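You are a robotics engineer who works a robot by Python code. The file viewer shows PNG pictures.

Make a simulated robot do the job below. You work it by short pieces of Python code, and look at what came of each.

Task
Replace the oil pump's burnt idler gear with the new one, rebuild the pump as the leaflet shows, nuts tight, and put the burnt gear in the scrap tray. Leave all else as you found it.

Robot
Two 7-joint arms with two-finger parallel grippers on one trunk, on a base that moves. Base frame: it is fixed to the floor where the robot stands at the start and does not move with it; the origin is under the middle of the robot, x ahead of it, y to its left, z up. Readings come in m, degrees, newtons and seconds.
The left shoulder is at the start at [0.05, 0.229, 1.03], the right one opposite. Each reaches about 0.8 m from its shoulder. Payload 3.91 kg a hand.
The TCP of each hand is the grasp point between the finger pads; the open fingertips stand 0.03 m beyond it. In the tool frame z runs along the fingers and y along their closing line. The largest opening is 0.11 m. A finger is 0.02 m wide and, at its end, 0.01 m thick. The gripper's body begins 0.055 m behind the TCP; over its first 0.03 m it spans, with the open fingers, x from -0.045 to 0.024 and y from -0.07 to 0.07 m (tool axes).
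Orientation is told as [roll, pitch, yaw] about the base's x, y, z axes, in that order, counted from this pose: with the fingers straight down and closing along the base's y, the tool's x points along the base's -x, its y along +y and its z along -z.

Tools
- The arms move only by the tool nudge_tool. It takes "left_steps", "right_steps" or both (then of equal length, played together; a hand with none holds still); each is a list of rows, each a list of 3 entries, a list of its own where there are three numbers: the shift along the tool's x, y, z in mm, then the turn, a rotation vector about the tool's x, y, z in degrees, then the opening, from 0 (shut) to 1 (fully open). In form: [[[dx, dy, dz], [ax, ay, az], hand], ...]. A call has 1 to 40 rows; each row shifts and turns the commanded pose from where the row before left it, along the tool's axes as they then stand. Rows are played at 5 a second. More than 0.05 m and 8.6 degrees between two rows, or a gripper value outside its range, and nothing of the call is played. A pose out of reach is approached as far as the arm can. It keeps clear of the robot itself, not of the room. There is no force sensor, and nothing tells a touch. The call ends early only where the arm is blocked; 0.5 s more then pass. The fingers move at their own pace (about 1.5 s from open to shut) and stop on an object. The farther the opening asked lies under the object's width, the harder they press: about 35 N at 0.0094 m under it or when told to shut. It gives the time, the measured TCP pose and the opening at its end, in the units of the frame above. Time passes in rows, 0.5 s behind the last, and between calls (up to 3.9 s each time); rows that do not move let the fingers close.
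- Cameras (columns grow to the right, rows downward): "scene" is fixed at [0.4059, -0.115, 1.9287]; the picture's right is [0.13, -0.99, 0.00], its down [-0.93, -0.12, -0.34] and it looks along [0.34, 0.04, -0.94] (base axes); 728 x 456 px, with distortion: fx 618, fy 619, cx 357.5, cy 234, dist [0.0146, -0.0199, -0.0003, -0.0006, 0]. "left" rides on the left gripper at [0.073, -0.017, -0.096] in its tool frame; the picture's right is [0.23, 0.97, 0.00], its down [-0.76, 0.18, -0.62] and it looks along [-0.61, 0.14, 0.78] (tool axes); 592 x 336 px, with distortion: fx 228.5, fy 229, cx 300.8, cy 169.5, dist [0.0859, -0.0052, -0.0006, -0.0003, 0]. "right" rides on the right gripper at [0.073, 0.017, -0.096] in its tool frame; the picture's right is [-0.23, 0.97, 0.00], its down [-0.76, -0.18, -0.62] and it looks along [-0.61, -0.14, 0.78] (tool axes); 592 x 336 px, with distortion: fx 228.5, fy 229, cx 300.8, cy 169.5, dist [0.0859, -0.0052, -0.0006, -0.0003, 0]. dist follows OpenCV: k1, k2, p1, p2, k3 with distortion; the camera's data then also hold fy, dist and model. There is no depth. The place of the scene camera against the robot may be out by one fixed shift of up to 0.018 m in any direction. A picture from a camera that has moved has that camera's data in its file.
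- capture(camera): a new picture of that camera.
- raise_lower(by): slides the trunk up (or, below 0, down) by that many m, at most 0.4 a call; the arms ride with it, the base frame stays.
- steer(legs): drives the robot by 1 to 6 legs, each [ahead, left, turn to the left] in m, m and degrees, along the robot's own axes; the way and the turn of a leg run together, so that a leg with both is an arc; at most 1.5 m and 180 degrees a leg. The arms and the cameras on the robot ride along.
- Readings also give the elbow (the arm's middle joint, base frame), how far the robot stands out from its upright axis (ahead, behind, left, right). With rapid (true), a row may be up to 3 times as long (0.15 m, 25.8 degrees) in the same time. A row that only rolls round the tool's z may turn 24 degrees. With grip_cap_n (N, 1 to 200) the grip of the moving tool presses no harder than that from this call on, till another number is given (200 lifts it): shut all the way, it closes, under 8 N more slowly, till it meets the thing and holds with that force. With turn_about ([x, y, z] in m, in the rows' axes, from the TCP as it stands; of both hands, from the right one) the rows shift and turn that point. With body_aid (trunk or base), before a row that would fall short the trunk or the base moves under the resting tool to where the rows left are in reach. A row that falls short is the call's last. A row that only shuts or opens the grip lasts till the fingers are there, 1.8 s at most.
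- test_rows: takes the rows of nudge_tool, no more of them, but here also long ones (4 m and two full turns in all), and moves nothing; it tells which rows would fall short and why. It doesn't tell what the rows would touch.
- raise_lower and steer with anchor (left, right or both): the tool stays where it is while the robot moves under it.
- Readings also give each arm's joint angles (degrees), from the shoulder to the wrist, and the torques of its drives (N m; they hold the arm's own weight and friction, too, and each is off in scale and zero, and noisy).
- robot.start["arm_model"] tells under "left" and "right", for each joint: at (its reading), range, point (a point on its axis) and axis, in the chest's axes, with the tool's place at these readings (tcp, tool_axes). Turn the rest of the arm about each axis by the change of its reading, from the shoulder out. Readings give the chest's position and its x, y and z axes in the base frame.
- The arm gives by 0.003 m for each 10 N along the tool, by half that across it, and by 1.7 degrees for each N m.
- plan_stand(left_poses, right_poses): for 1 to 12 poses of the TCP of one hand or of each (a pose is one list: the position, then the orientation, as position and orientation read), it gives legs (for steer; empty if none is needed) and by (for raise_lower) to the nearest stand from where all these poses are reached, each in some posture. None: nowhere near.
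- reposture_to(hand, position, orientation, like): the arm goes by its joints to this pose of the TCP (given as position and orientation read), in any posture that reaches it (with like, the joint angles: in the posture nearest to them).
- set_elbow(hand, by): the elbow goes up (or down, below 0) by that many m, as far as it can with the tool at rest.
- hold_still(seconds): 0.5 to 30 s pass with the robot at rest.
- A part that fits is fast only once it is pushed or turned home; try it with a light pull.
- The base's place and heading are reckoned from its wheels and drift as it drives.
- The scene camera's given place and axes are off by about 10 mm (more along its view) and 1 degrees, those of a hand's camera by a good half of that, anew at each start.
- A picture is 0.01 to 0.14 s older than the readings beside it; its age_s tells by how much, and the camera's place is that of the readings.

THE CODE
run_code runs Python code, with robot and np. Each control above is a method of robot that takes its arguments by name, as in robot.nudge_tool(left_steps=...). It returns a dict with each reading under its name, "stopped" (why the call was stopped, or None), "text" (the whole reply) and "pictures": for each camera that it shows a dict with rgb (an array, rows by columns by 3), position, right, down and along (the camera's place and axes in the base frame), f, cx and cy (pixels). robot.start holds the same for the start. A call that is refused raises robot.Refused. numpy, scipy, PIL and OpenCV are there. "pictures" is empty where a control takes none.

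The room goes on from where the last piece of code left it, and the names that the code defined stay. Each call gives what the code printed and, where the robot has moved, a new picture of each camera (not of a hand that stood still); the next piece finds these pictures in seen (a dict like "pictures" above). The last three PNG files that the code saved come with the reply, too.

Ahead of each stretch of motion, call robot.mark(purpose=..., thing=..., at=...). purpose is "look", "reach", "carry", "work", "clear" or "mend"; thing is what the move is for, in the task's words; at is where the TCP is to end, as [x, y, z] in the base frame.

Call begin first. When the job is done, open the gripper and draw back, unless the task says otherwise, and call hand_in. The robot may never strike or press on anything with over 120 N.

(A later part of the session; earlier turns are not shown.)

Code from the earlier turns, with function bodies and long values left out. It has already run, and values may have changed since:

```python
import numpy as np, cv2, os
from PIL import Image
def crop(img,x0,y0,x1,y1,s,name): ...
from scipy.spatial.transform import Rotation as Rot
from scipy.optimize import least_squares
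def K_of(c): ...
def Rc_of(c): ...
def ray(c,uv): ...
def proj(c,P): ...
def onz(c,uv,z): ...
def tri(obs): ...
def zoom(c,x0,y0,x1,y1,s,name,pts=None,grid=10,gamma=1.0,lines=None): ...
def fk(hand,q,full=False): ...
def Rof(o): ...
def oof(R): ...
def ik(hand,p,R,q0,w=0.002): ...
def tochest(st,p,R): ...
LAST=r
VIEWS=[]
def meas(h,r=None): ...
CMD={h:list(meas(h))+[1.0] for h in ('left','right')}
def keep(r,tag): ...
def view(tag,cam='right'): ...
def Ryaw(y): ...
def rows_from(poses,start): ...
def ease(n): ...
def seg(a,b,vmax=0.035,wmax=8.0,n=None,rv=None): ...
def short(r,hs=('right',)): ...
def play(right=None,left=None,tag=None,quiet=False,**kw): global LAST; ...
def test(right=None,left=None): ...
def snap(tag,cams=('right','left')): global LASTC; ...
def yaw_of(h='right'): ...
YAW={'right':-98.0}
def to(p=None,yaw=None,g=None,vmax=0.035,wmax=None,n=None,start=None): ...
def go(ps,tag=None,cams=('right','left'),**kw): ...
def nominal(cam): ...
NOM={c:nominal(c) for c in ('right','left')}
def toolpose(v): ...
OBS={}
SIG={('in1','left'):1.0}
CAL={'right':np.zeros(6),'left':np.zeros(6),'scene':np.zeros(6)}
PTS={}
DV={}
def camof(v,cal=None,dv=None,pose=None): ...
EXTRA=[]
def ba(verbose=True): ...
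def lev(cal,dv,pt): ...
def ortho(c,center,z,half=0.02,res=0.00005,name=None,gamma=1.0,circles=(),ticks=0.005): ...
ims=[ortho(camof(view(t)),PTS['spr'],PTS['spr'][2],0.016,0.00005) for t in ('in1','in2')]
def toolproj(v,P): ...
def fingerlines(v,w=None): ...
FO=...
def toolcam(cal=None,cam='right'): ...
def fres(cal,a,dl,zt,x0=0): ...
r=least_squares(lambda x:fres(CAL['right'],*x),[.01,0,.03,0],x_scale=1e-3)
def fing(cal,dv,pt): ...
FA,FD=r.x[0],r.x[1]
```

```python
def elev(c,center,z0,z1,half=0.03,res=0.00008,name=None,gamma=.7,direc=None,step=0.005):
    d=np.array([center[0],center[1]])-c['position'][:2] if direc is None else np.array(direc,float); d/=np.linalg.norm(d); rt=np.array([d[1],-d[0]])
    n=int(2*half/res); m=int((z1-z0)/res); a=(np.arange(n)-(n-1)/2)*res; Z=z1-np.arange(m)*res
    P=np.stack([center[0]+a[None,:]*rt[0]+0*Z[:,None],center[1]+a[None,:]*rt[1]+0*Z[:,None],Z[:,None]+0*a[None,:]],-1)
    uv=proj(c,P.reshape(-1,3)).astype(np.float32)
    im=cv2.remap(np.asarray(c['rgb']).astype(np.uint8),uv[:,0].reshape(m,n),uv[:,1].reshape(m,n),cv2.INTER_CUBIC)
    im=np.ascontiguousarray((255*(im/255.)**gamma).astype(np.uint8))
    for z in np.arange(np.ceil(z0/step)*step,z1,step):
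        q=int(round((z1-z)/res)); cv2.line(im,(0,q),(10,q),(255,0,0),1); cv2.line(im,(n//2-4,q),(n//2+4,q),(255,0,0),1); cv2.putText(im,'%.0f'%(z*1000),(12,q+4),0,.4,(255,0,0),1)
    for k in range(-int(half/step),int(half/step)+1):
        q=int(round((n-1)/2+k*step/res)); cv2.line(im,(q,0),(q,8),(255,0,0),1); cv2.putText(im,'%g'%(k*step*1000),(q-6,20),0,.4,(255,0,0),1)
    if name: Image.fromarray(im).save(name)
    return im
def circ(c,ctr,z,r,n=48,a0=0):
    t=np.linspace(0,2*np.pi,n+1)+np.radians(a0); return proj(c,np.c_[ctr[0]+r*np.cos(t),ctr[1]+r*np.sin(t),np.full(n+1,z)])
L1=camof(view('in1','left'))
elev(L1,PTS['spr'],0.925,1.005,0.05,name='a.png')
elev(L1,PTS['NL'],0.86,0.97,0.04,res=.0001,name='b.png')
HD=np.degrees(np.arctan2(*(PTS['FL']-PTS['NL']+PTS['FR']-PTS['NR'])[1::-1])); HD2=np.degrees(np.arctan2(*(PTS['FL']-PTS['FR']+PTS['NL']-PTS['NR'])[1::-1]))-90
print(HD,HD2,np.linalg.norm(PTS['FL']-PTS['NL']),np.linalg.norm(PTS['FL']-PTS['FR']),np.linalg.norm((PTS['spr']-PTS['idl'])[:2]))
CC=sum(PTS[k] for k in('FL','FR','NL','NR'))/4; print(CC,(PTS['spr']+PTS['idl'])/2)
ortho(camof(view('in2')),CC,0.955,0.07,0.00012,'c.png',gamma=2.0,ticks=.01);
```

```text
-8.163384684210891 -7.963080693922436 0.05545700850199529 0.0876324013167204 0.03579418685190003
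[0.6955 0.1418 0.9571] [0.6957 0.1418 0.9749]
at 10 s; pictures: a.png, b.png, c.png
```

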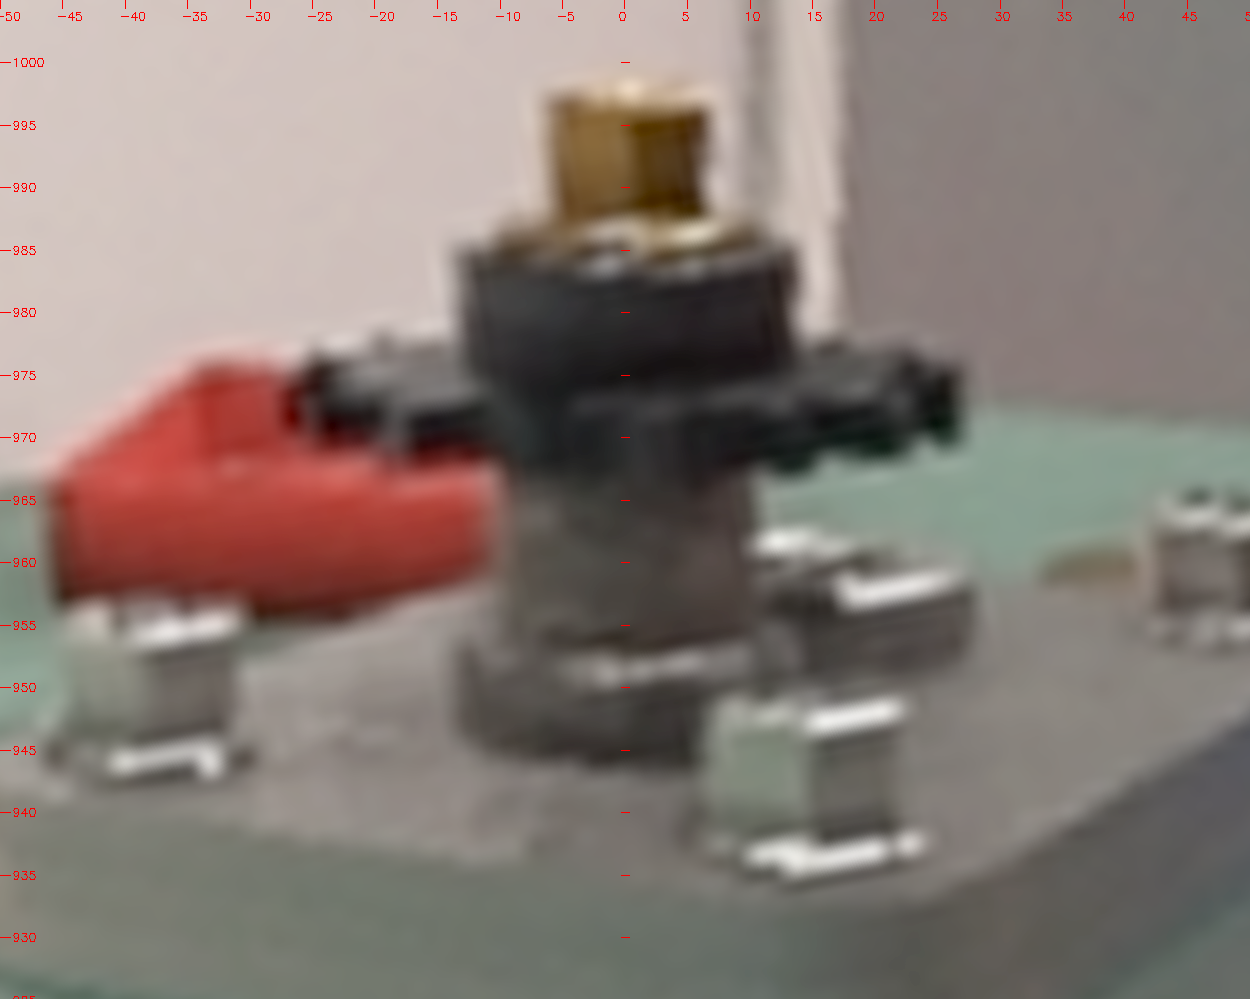

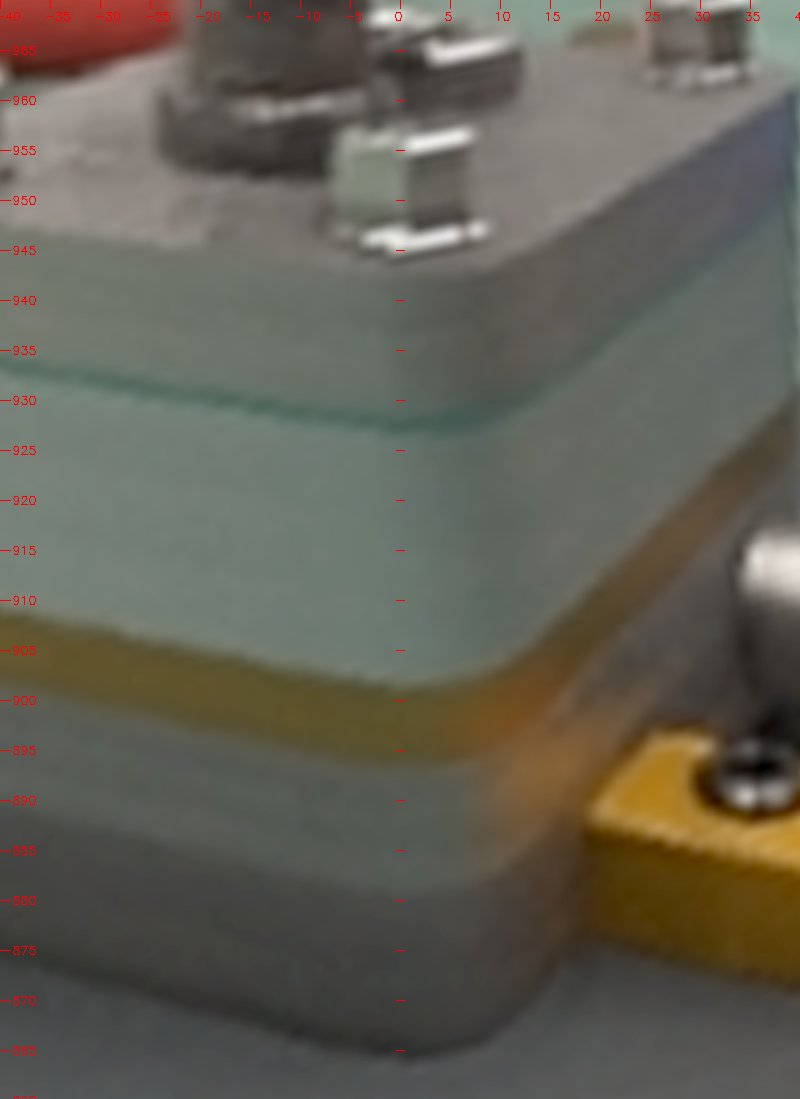

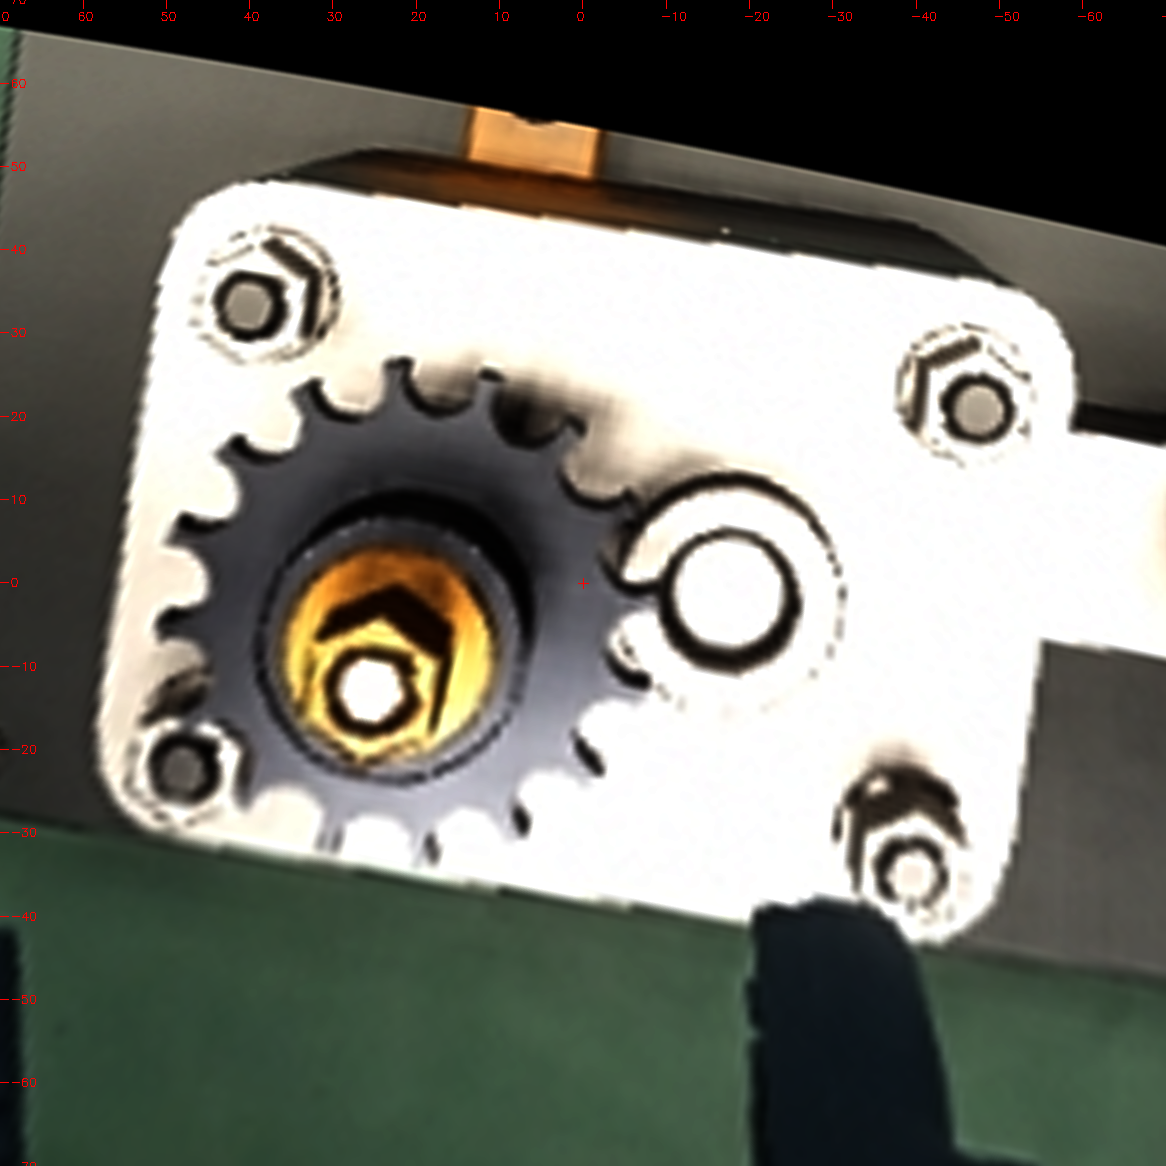

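```python
HD=-8.1
SP=PTS['spr'][:2].copy()
robot.mark(purpose="reach",thing="sprocket nut",at=[*SP,1.0185])
go(to([*SP,1.036],HD-240,0.25),'in3')
v=view('in3'); c=camof(v)
print(proj(c,[PTS[k] for k in ('spr','FL','FR','NL','NR','idl')]))
zoom(v,170,0,430,170,5,'a.png',pts=proj(c,list(PTS.values())))
```

```text
right t 13.1 pos [0.6986 0.1595 1.0379] ori [0.1, -0.2, 111.5] w 0.0272 | meas-cmd mm [0.4 0.  1.9] deg [ 0.1  0.2 -0.4] 
   q [129.4, -10.9, -123.6, 78.9, -38.8, 66.5, 127.4] tau [13.09, 4.82, 3.83, -6.48, 0.06, 0.01, 0.05] stopped None
[[290.5676 131.1957]
 [251.027  125.0179]
 [273.6611 -12.7107]
 [315.6992 142.1619]
 [363.1414  22.5849]
 [306.3116  52.7458]]
at 13 s; pictures: scene, right, a.png
```

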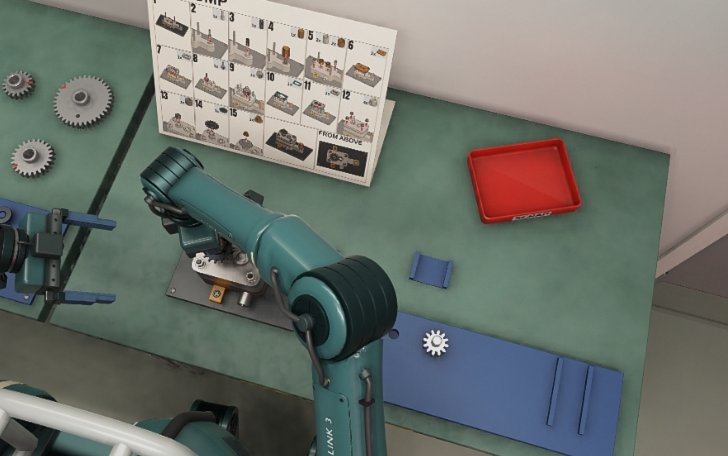

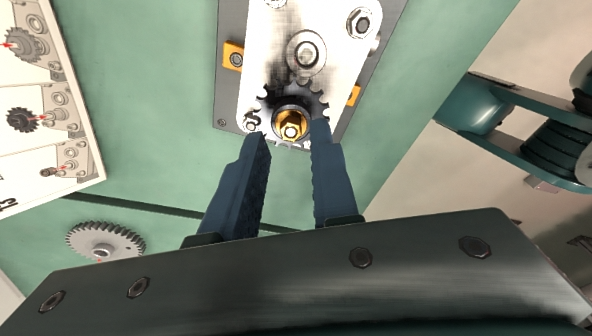

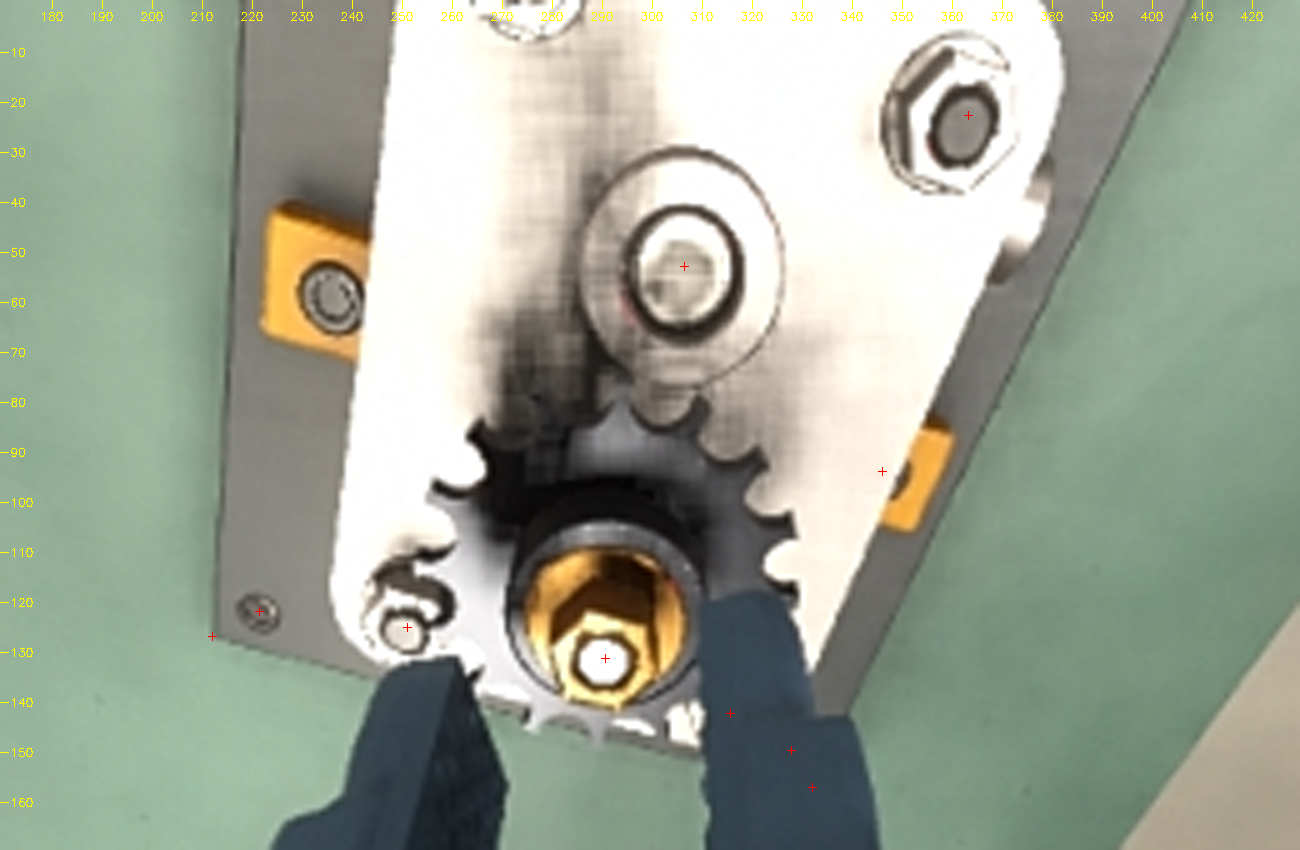

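```python
OBS[('in3','right')]={'spr':(290.3,131.8),'FL':(250.5,125.8),'NR':(362.4,24.5),'idl':(306.2,54.2),'sFL':(221.2,122),'cFL':(212,127.2)}
FO+= [(0.0275,1,-1,(261.2,130.8)),(0.0275,-1,-1,(271.3,156.5)),(0.0275,1,1,(310.3,120))]
ba(); c=camof(view('in3')); print('TCP',c['TP'],oof(c['TR']),'cmd',CMD['right'][0])
print(fres(CAL['right'],FA,FD,0.03).round(1))
elev(camof(view('in3','left')),PTS['spr'],0.96,1.04,0.04,name='a.png');
```

```text
cost 36.07916103199213 134
right [-5.4  5.6  7.6] [ 0.2   0.24 -0.33] sd [0.3 0.3 0.3]
left [ 4.2 -0.7  1.8] [0.12 0.5  0.16] sd [1.5 1.3 1.5]
scene [  8.   -0.3 -22.3] [ 0.13 -0.78 -0.35] sd [3.5 3.3 3.5]
('in2', 'right') [0.7 0.2 0. ] [ 0.02  0.01 -0.06]
('in1', 'right') [-0.3 -0.   0.1] [-0.01 -0.01  0.04]
('stand', 'right') [-0.5  0.6 -0.2] [ 0.01  0.04 -0.02]
('stand', 'left') [ 0.1 -0.3  0. ] [ 0.01 -0.01 -0.  ]
('in1', 'left') [ 0.2  0.1 -0.2] [0.02 0.01 0.02]
('in3', 'right') [-0.1 -0.6  0.2] [-0.01  0.    0.07]
FL [0.7291 0.1814 0.9571] [0.5 0.5 1. ]
FR [0.7169 0.0947 0.9572] [0.5 0.5 1. ]
NL [0.6742 0.1893 0.9571] [0.5 0.5 1. ]
NR [0.662  0.1027 0.9571] [0.5 0.5 1. ]
cFL [0.789  0.2392 0.8707] [0.7 0.8 1.4]
cFR [ 0.7513 -0.0259  0.8706] [0.7 0.8 1.4]
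cNL [0.6329 0.2611 0.8707] [0.7 0.8 1.4]
cNR [ 0.5953 -0.004   0.8706] [0.7 0.8 1.4]
cap [0.6808 0.039  0.938 ] [0.5 0.6 1.2]
idl [0.6932 0.1243 0.9524] [0.5 0.5 1.1]
lug [0.6424 0.169  0.8875] [0.6 0.6 1.5]
sFL [0.7771 0.2298 0.8719] [0.6 0.7 1.3]
sFR [ 0.7424 -0.0139  0.872 ] [0.7 0.8 1.3]
sNL [0.6417 0.2493 0.872 ] [0.6 0.7 1.3]
sNR [0.6071 0.0055 0.872 ] [0.7 0.8 1.3]
spr [0.6982 0.1596 0.9971] [0.4 0.5 0.9]
('in2', 'right') {}
('in1', 'right') {}
('stand', 'right') {}
('stand', 'left') {}
('in1', 'left') {'NL': [1.2, 0.6]}
('start', 'scene') {}
('in3', 'right') {}
TCP [0.6987 0.159  1.0372] [  0.1141  -0.2014 111.5418] cmd [0.6982 0.1595 1.036 ]
[-0.3  0.1 -0.4  0.2  0.3  0.4 -0.1 -0.3 -0.   0.3 -0.   0.4 -0.2  0.2  0.8 -0.3  0.7 -0.6 -0.4 -0.2  0.6 -0.5  0.3 -0.2 -1.5  0.7]
at 13 s; pictures: a.png
```

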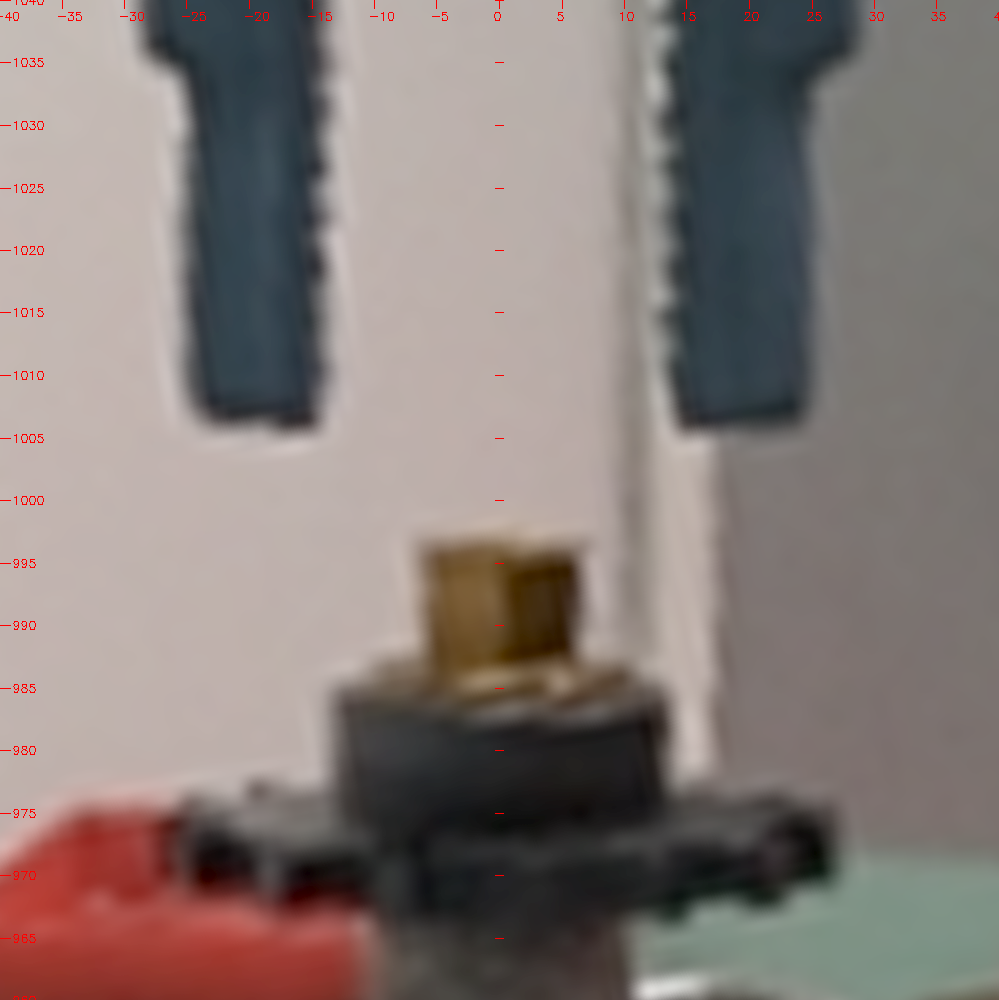

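```python
def grip(g,start=None):
    a=start or (CMD['right'][0],CMD['right'][1],CMD['right'][2],YAW['right'])
    return [(a[0],a[1],g,a[3])]
def chain(*fs):
    ps=[]
    for f in fs: ps+=f(ps[-1] if ps else None)
    return ps
T=lambda *a,**k:(lambda s:to(*a,start=s,**k))
G=lambda g:(lambda s:grip(g,s))
go(chain(T([*SP,1.0175],g=0.22,vmax=0.008),G(0)),'sn_grip')
robot.mark(purpose="work",thing="sprocket nut",at=[*SP,1.0185])
go(to(yaw=HD-180,wmax=15),'sn_60')
def pair(tag,ctr,z0,z1,name,zo=None,half=.035):
    a=elev(camof(view(tag,'left')),ctr,z0,z1,half,res=(z1-z0)/700)
    v=view(tag)['rgb'][60:200,220:360]
    b=cv2.resize(v,(a.shape[0],a.shape[0]),interpolation=cv2.INTER_CUBIC)
    Image.fromarray(np.hstack([a,b])).save(name)
pair('sn_grip',SP,.96,1.02,'a.png'); pair('sn_60',SP,.96,1.02,'b.png')
Image.fromarray(np.hstack([ortho(camof(view(t)),SP,.975,.03,.0001) for t in ('sn_grip','sn_60')])).save('c.png')
```

```text
right t 14.8 pos [0.7007 0.1592 1.0177] ori [0.1, -0.2, 111.5] w 0.0121 | meas-cmd mm [ 2.5 -0.3  0.2] deg [ 0.1  0.2 -0.4] 
   q [127.0, -10.8, -123.6, 79.8, -41.5, 65.0, 128.9] tau [14.36, 5.01, 3.56, -5.71, 0.03, -0.07, 0.09] stopped None
right t 16.2 pos [0.7006 0.1597 1.0178] ori [-0.2, -0.1, 171.8] w 0.012 | meas-cmd mm [2.4 0.2 0.3] deg [ 0.2  0.1 -0.1] 
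   q [119.6, -6.7, -114.3, 79.9, -54.2, 71.4, 75.1] tau [13.77, 4.99, 4.49, -4.56, -0.19, 0.2, 0.05] stopped None
at 16 s; pictures: scene, right, a.png, b.png, c.png
```

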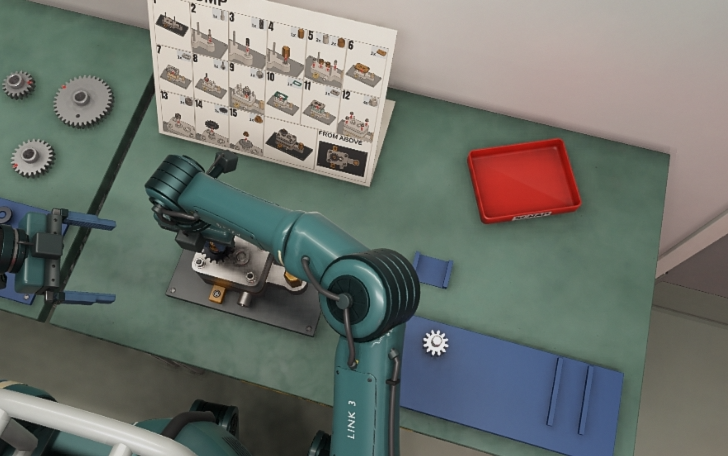

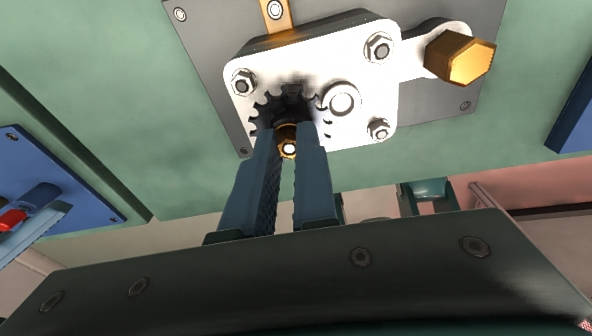

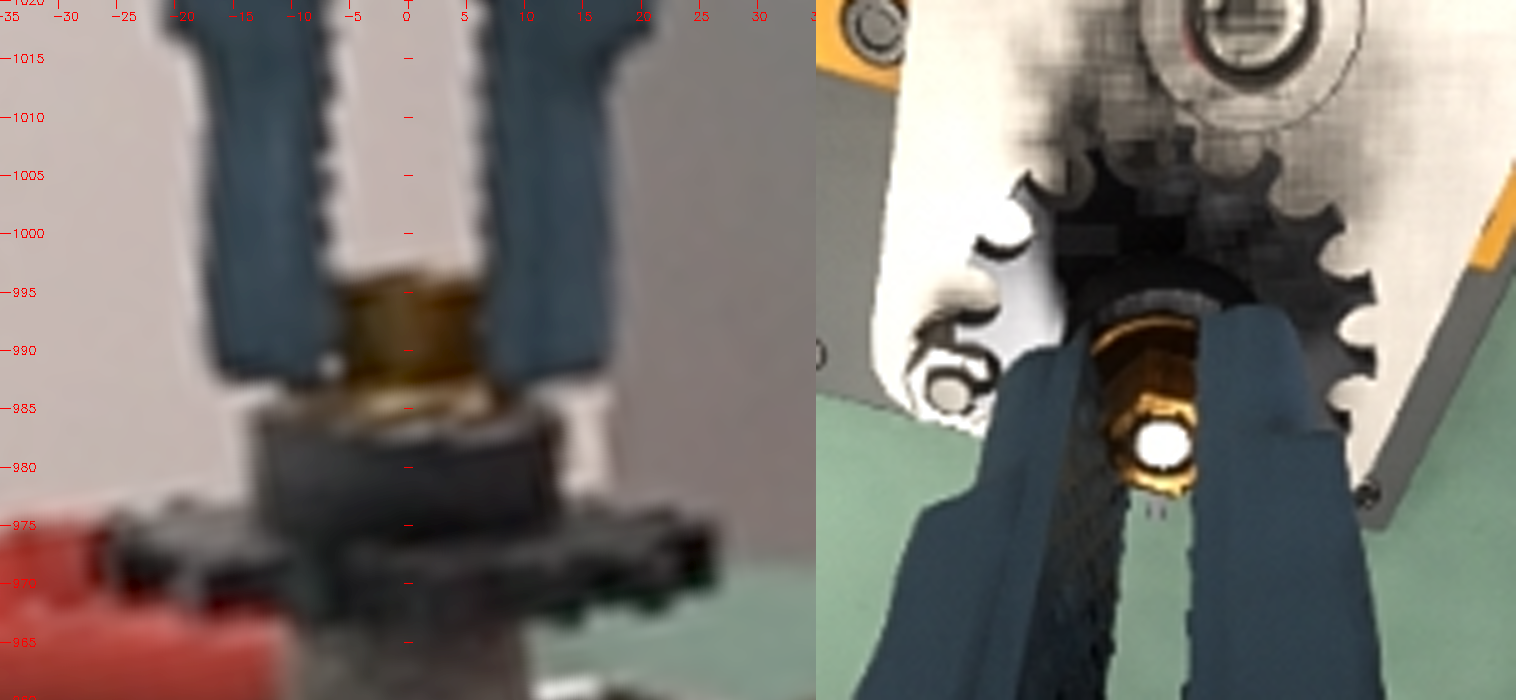

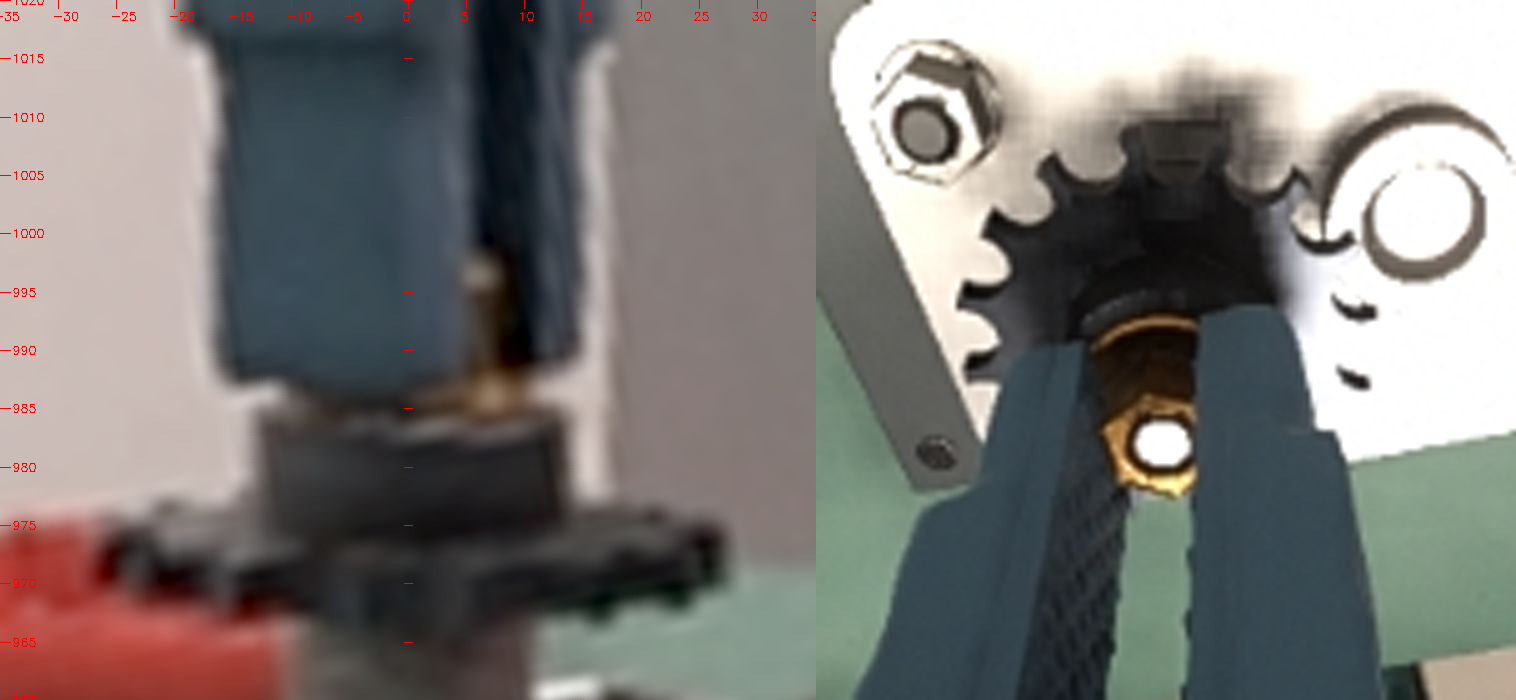

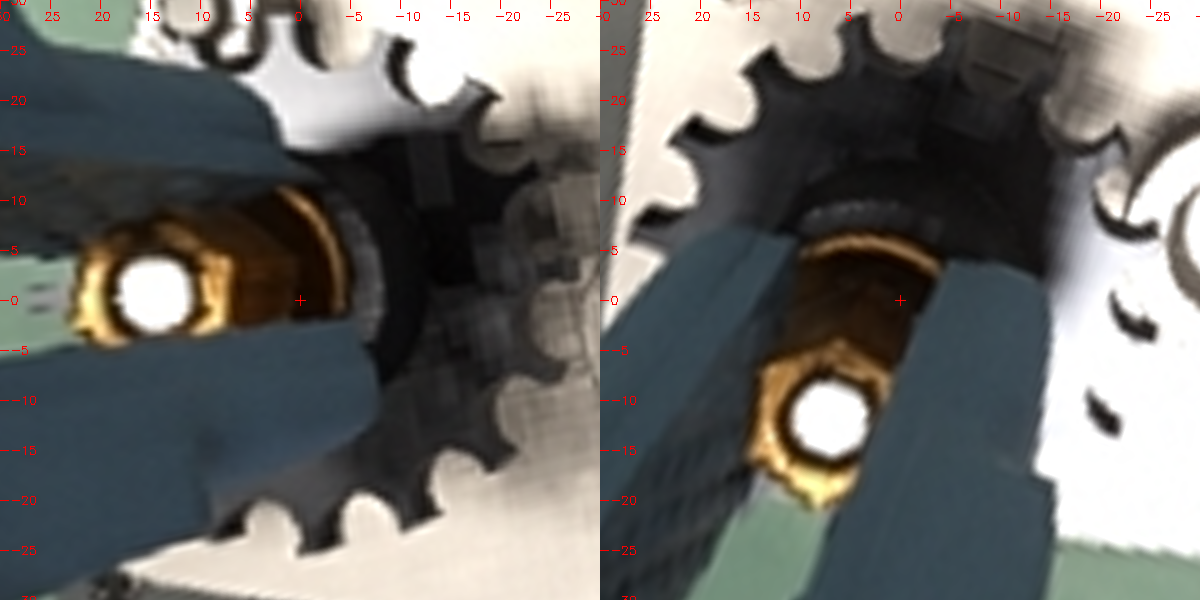

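```python
import time
def screw(dyaw,dz=0.0,wmax=23.0,start=None,g=None,dxy=(0,0)):
    """roll with the z shift put in the slow first and last rows"""
    a=start or (CMD['right'][0],CMD['right'][1],CMD['right'][2],YAW['right'])
    sg=np.sign(dyaw); A=abs(dyaw); g=a[2] if g is None else g
    e=min(8.0,A/2); n=int(np.ceil((A-2*e)/wmax-1e-9)); steps=[e]+([(A-2*e)/n]*n if n else [])+[e]
    p=a[0].copy(); y=a[3]; ps=[]
    for i,s in enumerate(steps):
        if i in (0,len(steps)-1): p=p+np.array([dxy[0],dxy[1],dz])/2
        y+=sg*s; ps.append((p.copy(),Ryaw(y),g,y))
    return ps
SC=lambda *a,**k:(lambda s:screw(*a,start=s,**k))
ps=screw(240,0.0015)
test(right=[x[:3] for x in ps])
go(ps,'sn_300')
pair('sn_300',SP,.96,1.02,'a.png')
```

```text
every row is in reach
right t 19.0 pos [0.6995 0.159  1.0196] ori [0.1, -0.2, 51.7] w 0.012 | meas-cmd mm [ 1.3 -0.5  0.6] deg [ 0.2 -0.  -0.2] 
   q [101.4, -2.2, -92.8, 80.2, -78.2, 88.6, -156.9] tau [15.13, 1.42, 6.17, -2.29, -0.09, 0.18, 0.06] stopped None
at 19 s; pictures: scene, right, a.png
```

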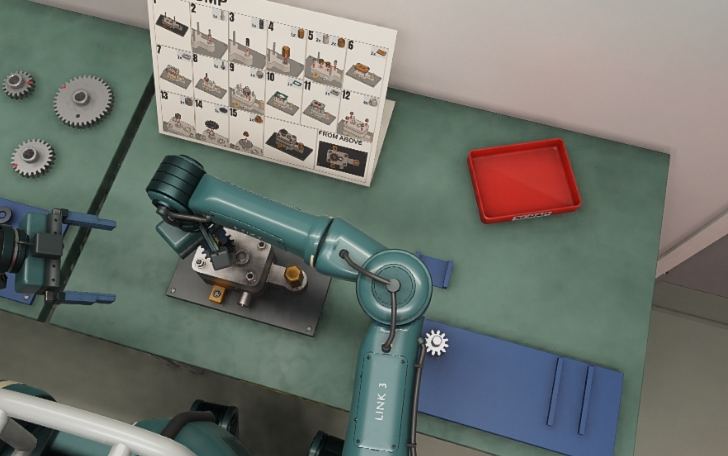

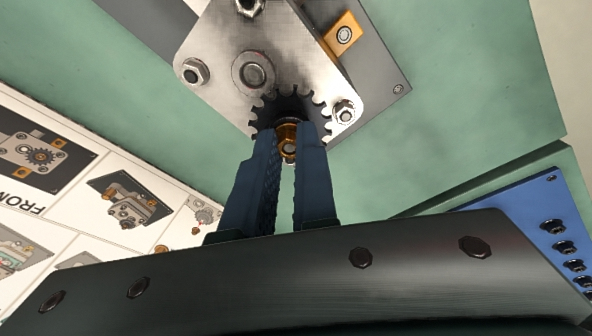

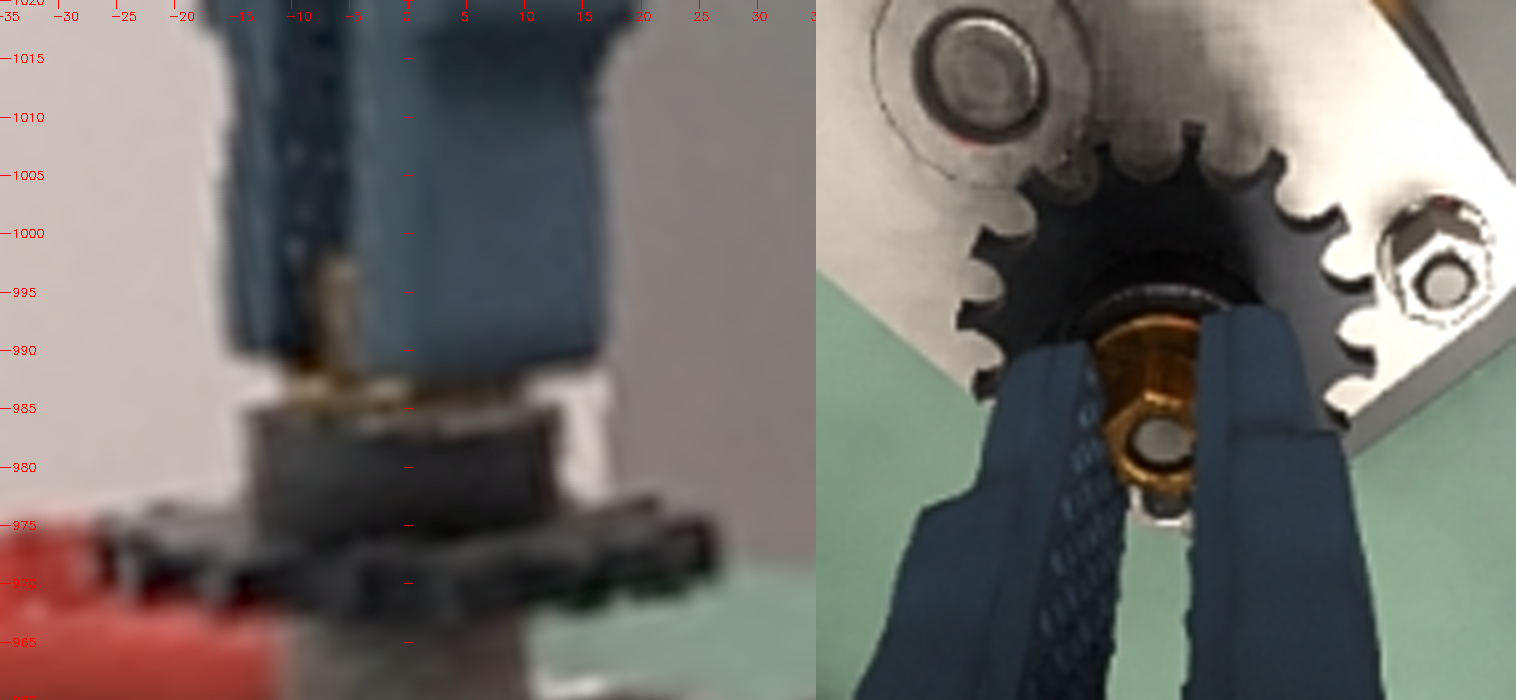

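```python
from scipy.ndimage import map_coordinates
from scipy.optimize import minimize
def gray(c): 
    return np.asarray(c['rgb']).astype(np.float32).mean(2)
def symfind(c,P,r0,r1,search=0.0025,g=None):
    """centre of a round feature lying in the level plane through P"""
    g=gray(c) if g is None else g
    rr=np.linspace(r0,r1,12); th=np.linspace(0,2*np.pi,36,endpoint=False)
    off=np.stack([rr[:,None]*np.cos(th),rr[:,None]*np.sin(th),0*rr[:,None]*th],-1).reshape(-1,3)
    uv0=proj(c,P+off); J=np.array([(proj(c,P+d)[0]-proj(c,P)[0])/1e-3 for d in ([1e-3,0,0],[0,1e-3,0])])
    def sc_(d):
        uv=uv0+np.asarray(d)@J
        a=map_coordinates(g,[uv[:,1],uv[:,0]],order=1,mode='nearest').reshape(12,36)
        a=a-a.mean(0,keepdims=True); a=a/(a.std(0,keepdims=True)+6)
        return -a.mean(1).var()
    gs=np.arange(-search,search+1e-9,0.0004); best=min(((sc_((x,y)),x,y) for x in gs for y in gs))
    r=minimize(lambda d:sc_(d/1000),np.array(best[1:])*1000,method='Nelder-Mead',options=dict(xatol=.01,fatol=1e-5,initial_simplex=np.array(best[1:])*1000+np.array([[0,0],[.2,0],[0,.2]])))
    Q=P+np.r_[r.x/1000,0]
    return Q,-r.fun
def hidden(c,P,rad=0.004,held=0.0):
    """is P hidden by fingers or the gripper's body, or off the picture"""
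    uv=proj(c,P+np.array([[rad,0,0],[-rad,0,0],[0,rad,0],[0,-rad,0],[0,0,0]]))
    if (uv<1).any() or (uv[:,0]>590).any() or (uv[:,1]>334).any(): return True
    if (uv[:,1]>255-(uv[:,0]-50)*0.11).any(): return True
    w=c['w']
    for s in (-1,1):
        for box in ([[x,s*y,z] for x in(-.01,.01) for y in (w/2,w/2+.0105) for z in (.03,-.06)],[[x,s*y,z] for x in(-.01,.011) for y in (w/2,w/2+.018) for z in (.0,-.06)]):
            h=cv2.convexHull(proj(c,c['TP']+np.array(box)@c['TR'].T).astype(np.float32))
            if any(cv2.pointPolygonTest(h,(float(u[0]),float(u[1])),False)>=0 for u in uv): return True
    return False
FEAT={'FL':(.001,.005),'FR':(.001,.005),'NL':(.001,.005),'NR':(.001,.005),'idl':(.004,.009),'sFL':(.002,.006),'sFR':(.002,.006),'sNL':(.002,.006),'sNR':(.002,.006)}
def refine(tag,names=None,extra=None,show=True,thr=0.25,skip=()):
    v=view(tag); k=(tag,'right'); DV[k]=np.zeros(6); g=gray(v); obs={}
    for it in range(2):
        c=camof(v); obs={}
        for n in (names or FEAT):
            if n in skip or hidden(c,PTS[n],FEAT[n][1]*.8): continue
            Q,s=symfind(c,PTS[n],*FEAT[n],search=0.003 if it==0 else 0.0012,g=g)
            if s>thr: obs[n]=proj(c,Q)[0]
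        if extra: obs.update({n:np.array(u,float) for n,u in extra.items()})
        if not obs: print(tag,'no features'); return c
        def f(x):
            c=camof(v,dv=x)
            return np.r_[((proj(c,[PTS[n] for n in obs])-np.array(list(obs.values())))/0.35).ravel(),x/np.r_[[.001]*3,[.0015]*3]]
        r=least_squares(f,DV[k],x_scale=1e-3,loss='cauchy',f_scale=2); DV[k]=r.x
    c=camof(v); sd=np.sqrt(np.diag(np.linalg.inv(r.jac.T@r.jac)))[:3]*1000; v['obs']=obs
    if show: print(tag,'TCP',c['TP'],oof(c['TR']).round(2),'dv',(r.x[:3]*1000).round(1),'sd',sd.round(2),{n:(proj(c,PTS[n])[0]-u).round(1).tolist() for n,u in obs.items()})
    return c
for t in ('sn_grip','sn_60','sn_300'):
    c=refine(t)
    Q,s=symfind(c,PTS['spr'],.001,.0045); print('   shaft',Q-PTS['spr'],s)
```

```text
sn_grip TCP [0.6988 0.1586 1.019 ] [  0.14  -0.18 111.56] dv [-1.1 -0.7  1.3] sd [0.18 0.19 0.44] {'FL': [0.1, 0.0], 'NR': [0.1, -0.3], 'idl': [-0.1, 0.3], 'sFL': [-0.1, 0.1]}
   shaft [0.0003 0.     0.    ] 0.8517882823944092
sn_60 TCP [0.6992 0.1593 1.0192] [ -0.11  -0.02 171.81] dv [-0.3 -0.7  1.2] sd [0.17 0.17 0.3 ] {'FL': [-0.1, 0.3], 'FR': [0.2, -0.0], 'NR': [-0.2, -0.3], 'idl': [-0.1, 0.1], 'sFL': [-0.1, 0.0], 'sNL': [0.2, -0.8], 'sNR': [0.2, 0.3]}
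   shaft [-0.     -0.0001  0.    ] 0.8625460267066956
sn_300 TCP [0.6979 0.1585 1.0205] [ 0.16 -0.24 51.69] dv [-1.2 -0.7  1.4] sd [0.26 0.21 0.43] {'FR': [0.0, -0.6], 'NL': [0.1, -0.2], 'idl': [-0.4, 0.5], 'sNL': [0.3, 0.8]}
   shaft [0.0009 0.0001 0.    ] 0.5993766188621521
at 19 s; pictures: none, as the robot has not moved
```

```python
go(to(CMD['right'][0]+[0,0,.003],n=1),'sn_pull')
c=refine('sn_pull')
pair('sn_pull',SP,.96,1.02,'a.png')
```

```text
right t 19.5 pos [0.6996 0.1591 1.0201] ori [0.1, -0.1, 51.6] w 0.012 | meas-cmd mm [ 1.4 -0.4 -1.9] deg [ 0.1  0.  -0.3] 
   q [101.6, -2.3, -92.7, 80.1, -78.1, 88.8, -156.8] tau [17.45, 1.62, 7.63, -2.65, -0.02, 0.05, 0.09] stopped None
sn_pull TCP [0.698  0.1585 1.0215] [ 0.11 -0.13 51.65] dv [-1.3 -0.8  1.6] sd [0.26 0.2  0.42] {'FR': [-0.0, -0.5], 'NL': [0.3, -0.1], 'idl': [-0.3, 0.6], 'sNL': [0.1, 0.2]}
at 20 s; pictures: scene, a.png
```

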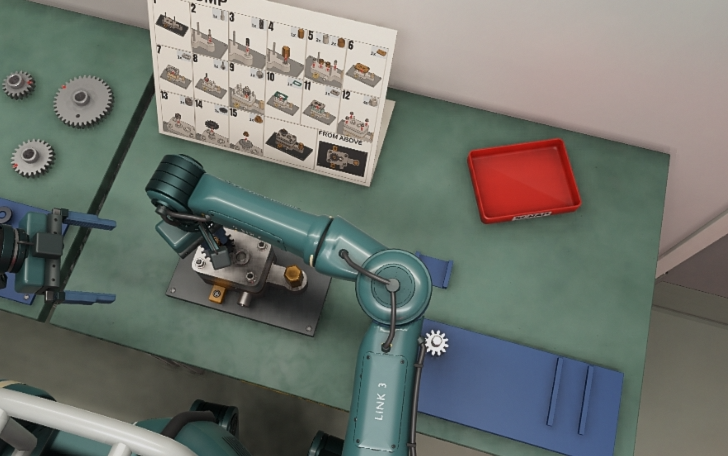

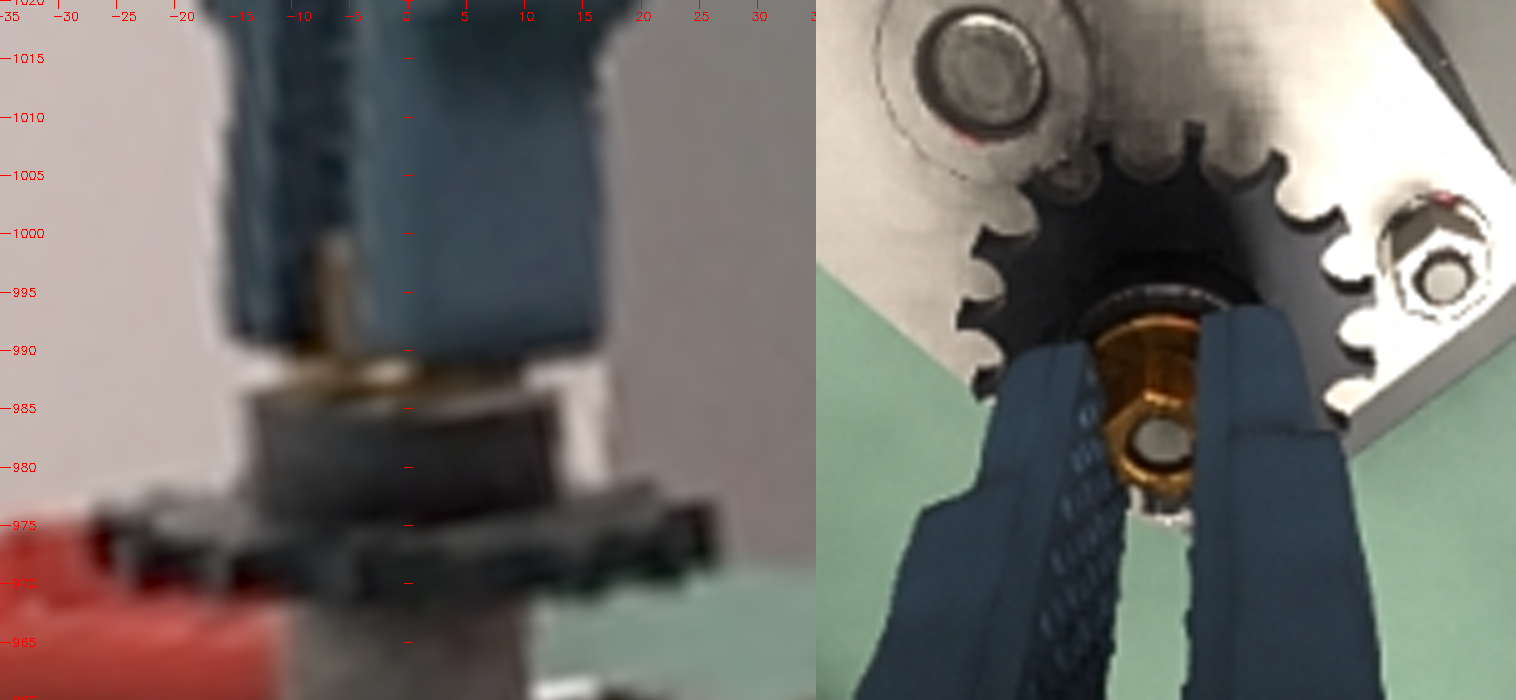

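```python
SP=np.array([0.6978,0.1600])
def back(p,dyaw,g=0.2):
    def f(s):
        a=s or (CMD['right'][0],CMD['right'][1],CMD['right'][2],YAW['right'])
        d=np.array(p)-a[0]
        return screw(dyaw,d[2],start=a,g=g,dxy=d[:2])
    return f
def lastpull(ps,dz):
    p,R,g,y=ps[-1]; return ps[:-1]+[(p+[0,0,dz],R,g,y)]
z=1.0175+0.0012
ps=chain(G(0.2),back([*SP,z],-300),G(0))
go(ps,'sn_g2',cams=('right',))
refine('sn_g2')
go(lastpull(screw(300,0.0012),0.0025),'sn_600')
c=refine('sn_600')
pair('sn_600',SP,.96,1.02,'a.png')
```

```text
right t 24.1 pos [0.6997 0.1593 1.0198] ori [-0.2, 0.0, 111.5] w 0.012 | meas-cmd mm [ 1.9 -0.7  1.1] deg [ 0.1 -0.2 -0.4] 
   q [126.4, -10.5, -122.7, 80.0, -43.1, 65.2, 130.0] tau [14.0, 5.67, 3.86, -5.99, 0.01, -0.06, 0.06] stopped None
sn_g2 TCP [0.6982 0.1596 1.02  ] [ -0.2   -0.   111.61] dv [-0.1 -0.7  0.6] sd [0.17 0.2  0.43] {'FL': [0.1, -0.0], 'NR': [-0.0, -0.4], 'idl': [-0.1, 0.3], 'sFL': [-0.1, 0.2]}
right t 27.6 pos [0.6992 0.1603 1.0209] ori [0.3, -0.1, 51.8] w 0.012 | meas-cmd mm [ 1.4  0.3 -1.5] deg [ 0.3  0.2 -0.1] 
   q [101.1, -2.3, -92.1, 79.9, -78.5, 89.4, -156.9] tau [17.08, 1.56, 7.41, -2.86, 0.01, 0.26, 0.1] stopped None
sn_600 TCP [0.6978 0.159  1.0216] [ 0.23 -0.11 51.77] dv [-0.9 -1.4  1.2] sd [0.25 0.19 0.41] {'FR': [-0.0, -0.4], 'NL': [0.3, -0.2], 'idl': [-0.3, 0.6], 'sNL': [0.1, 0.2]}
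at 28 s; pictures: scene, a.png
```

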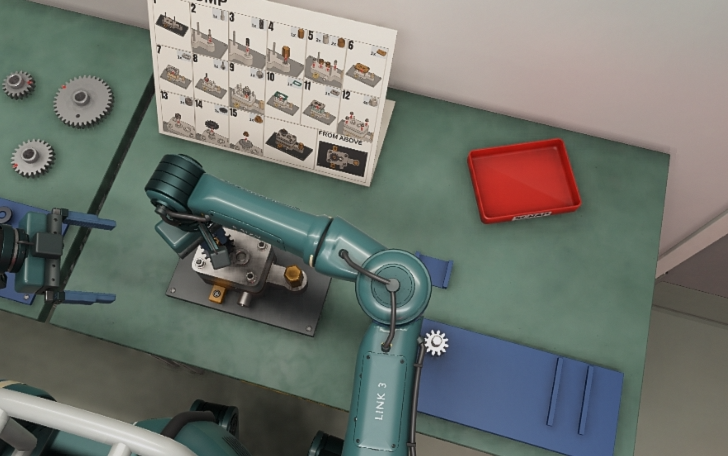

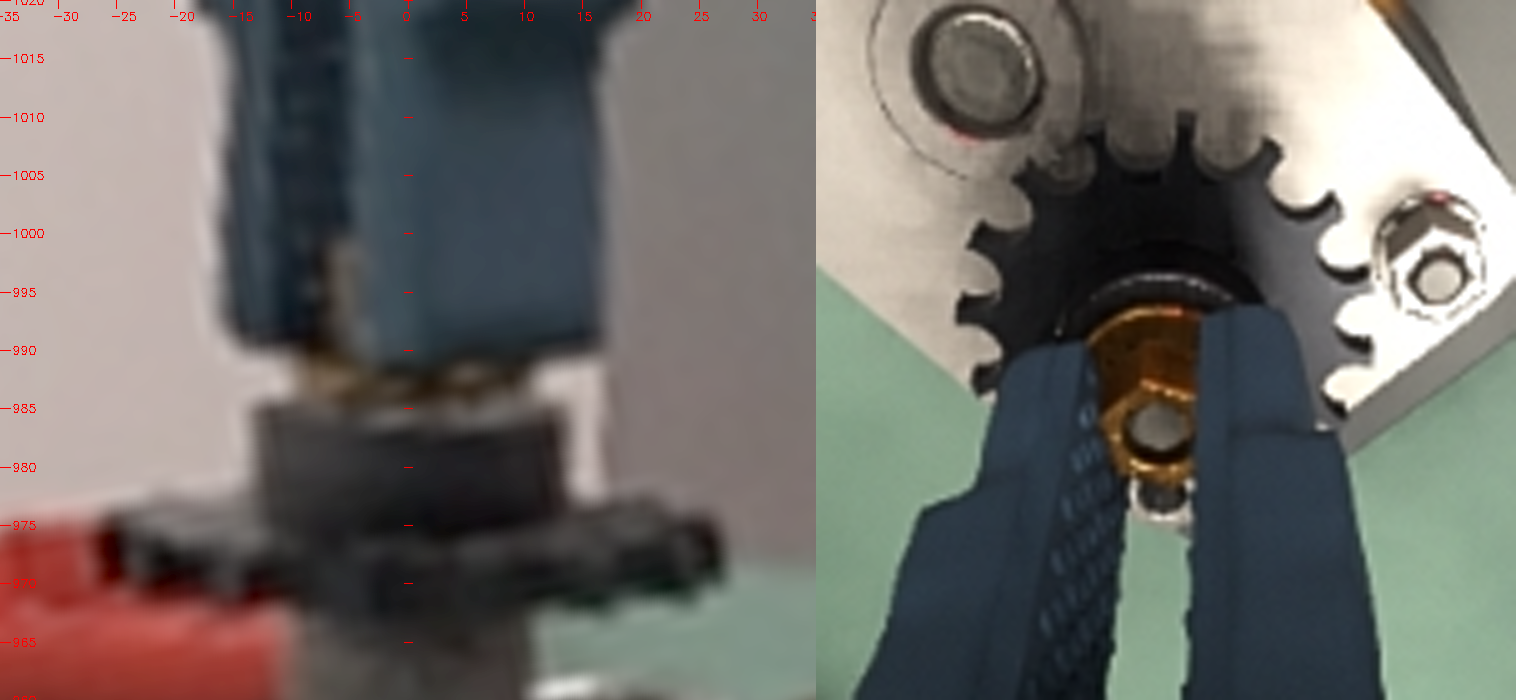

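```python
PITCH=0.00125
def isfree(tag):
    c=refine(tag,show=False); dz=(c['TP'][2]-CMD['right'][0][2])*1000
    print(tag,'TCP',c['TP'],'z-cmd %.1f'%dz,'read %.1f'%((LAST['right_position'][2]-CMD['right'][0][2])*1000),'tau',LAST['right_joint torques'][:4],'w',LAST['right_gripper_width'])
    return dz>0.3
turned=600
for i in range(3):
    z=1.0175+turned/360*PITCH
    ps=chain(G(0.2),back([*SP,z],-300),G(0))
    go(ps,quiet=True)
    turned+=300
    go(lastpull(screw(300,0.0011),0.0028),'sn_%d'%turned,quiet=True)
    if isfree('sn_%d'%turned) or LAST['stopped']: break
pair('sn_%d'%turned,SP,.96,1.02,'a.png')
```

```text
sn_900 TCP [0.6977 0.1592 1.023 ] z-cmd -0.4 read -0.8 tau [16.58, 1.86, 7.99, -1.64] w 0.012
sn_1200 TCP [0.6976 0.1591 1.025 ] z-cmd 0.5 read -0.0 tau [16.4, 2.24, 7.78, -2.51] w 0.012
at 44 s; pictures: scene, right, a.png
```

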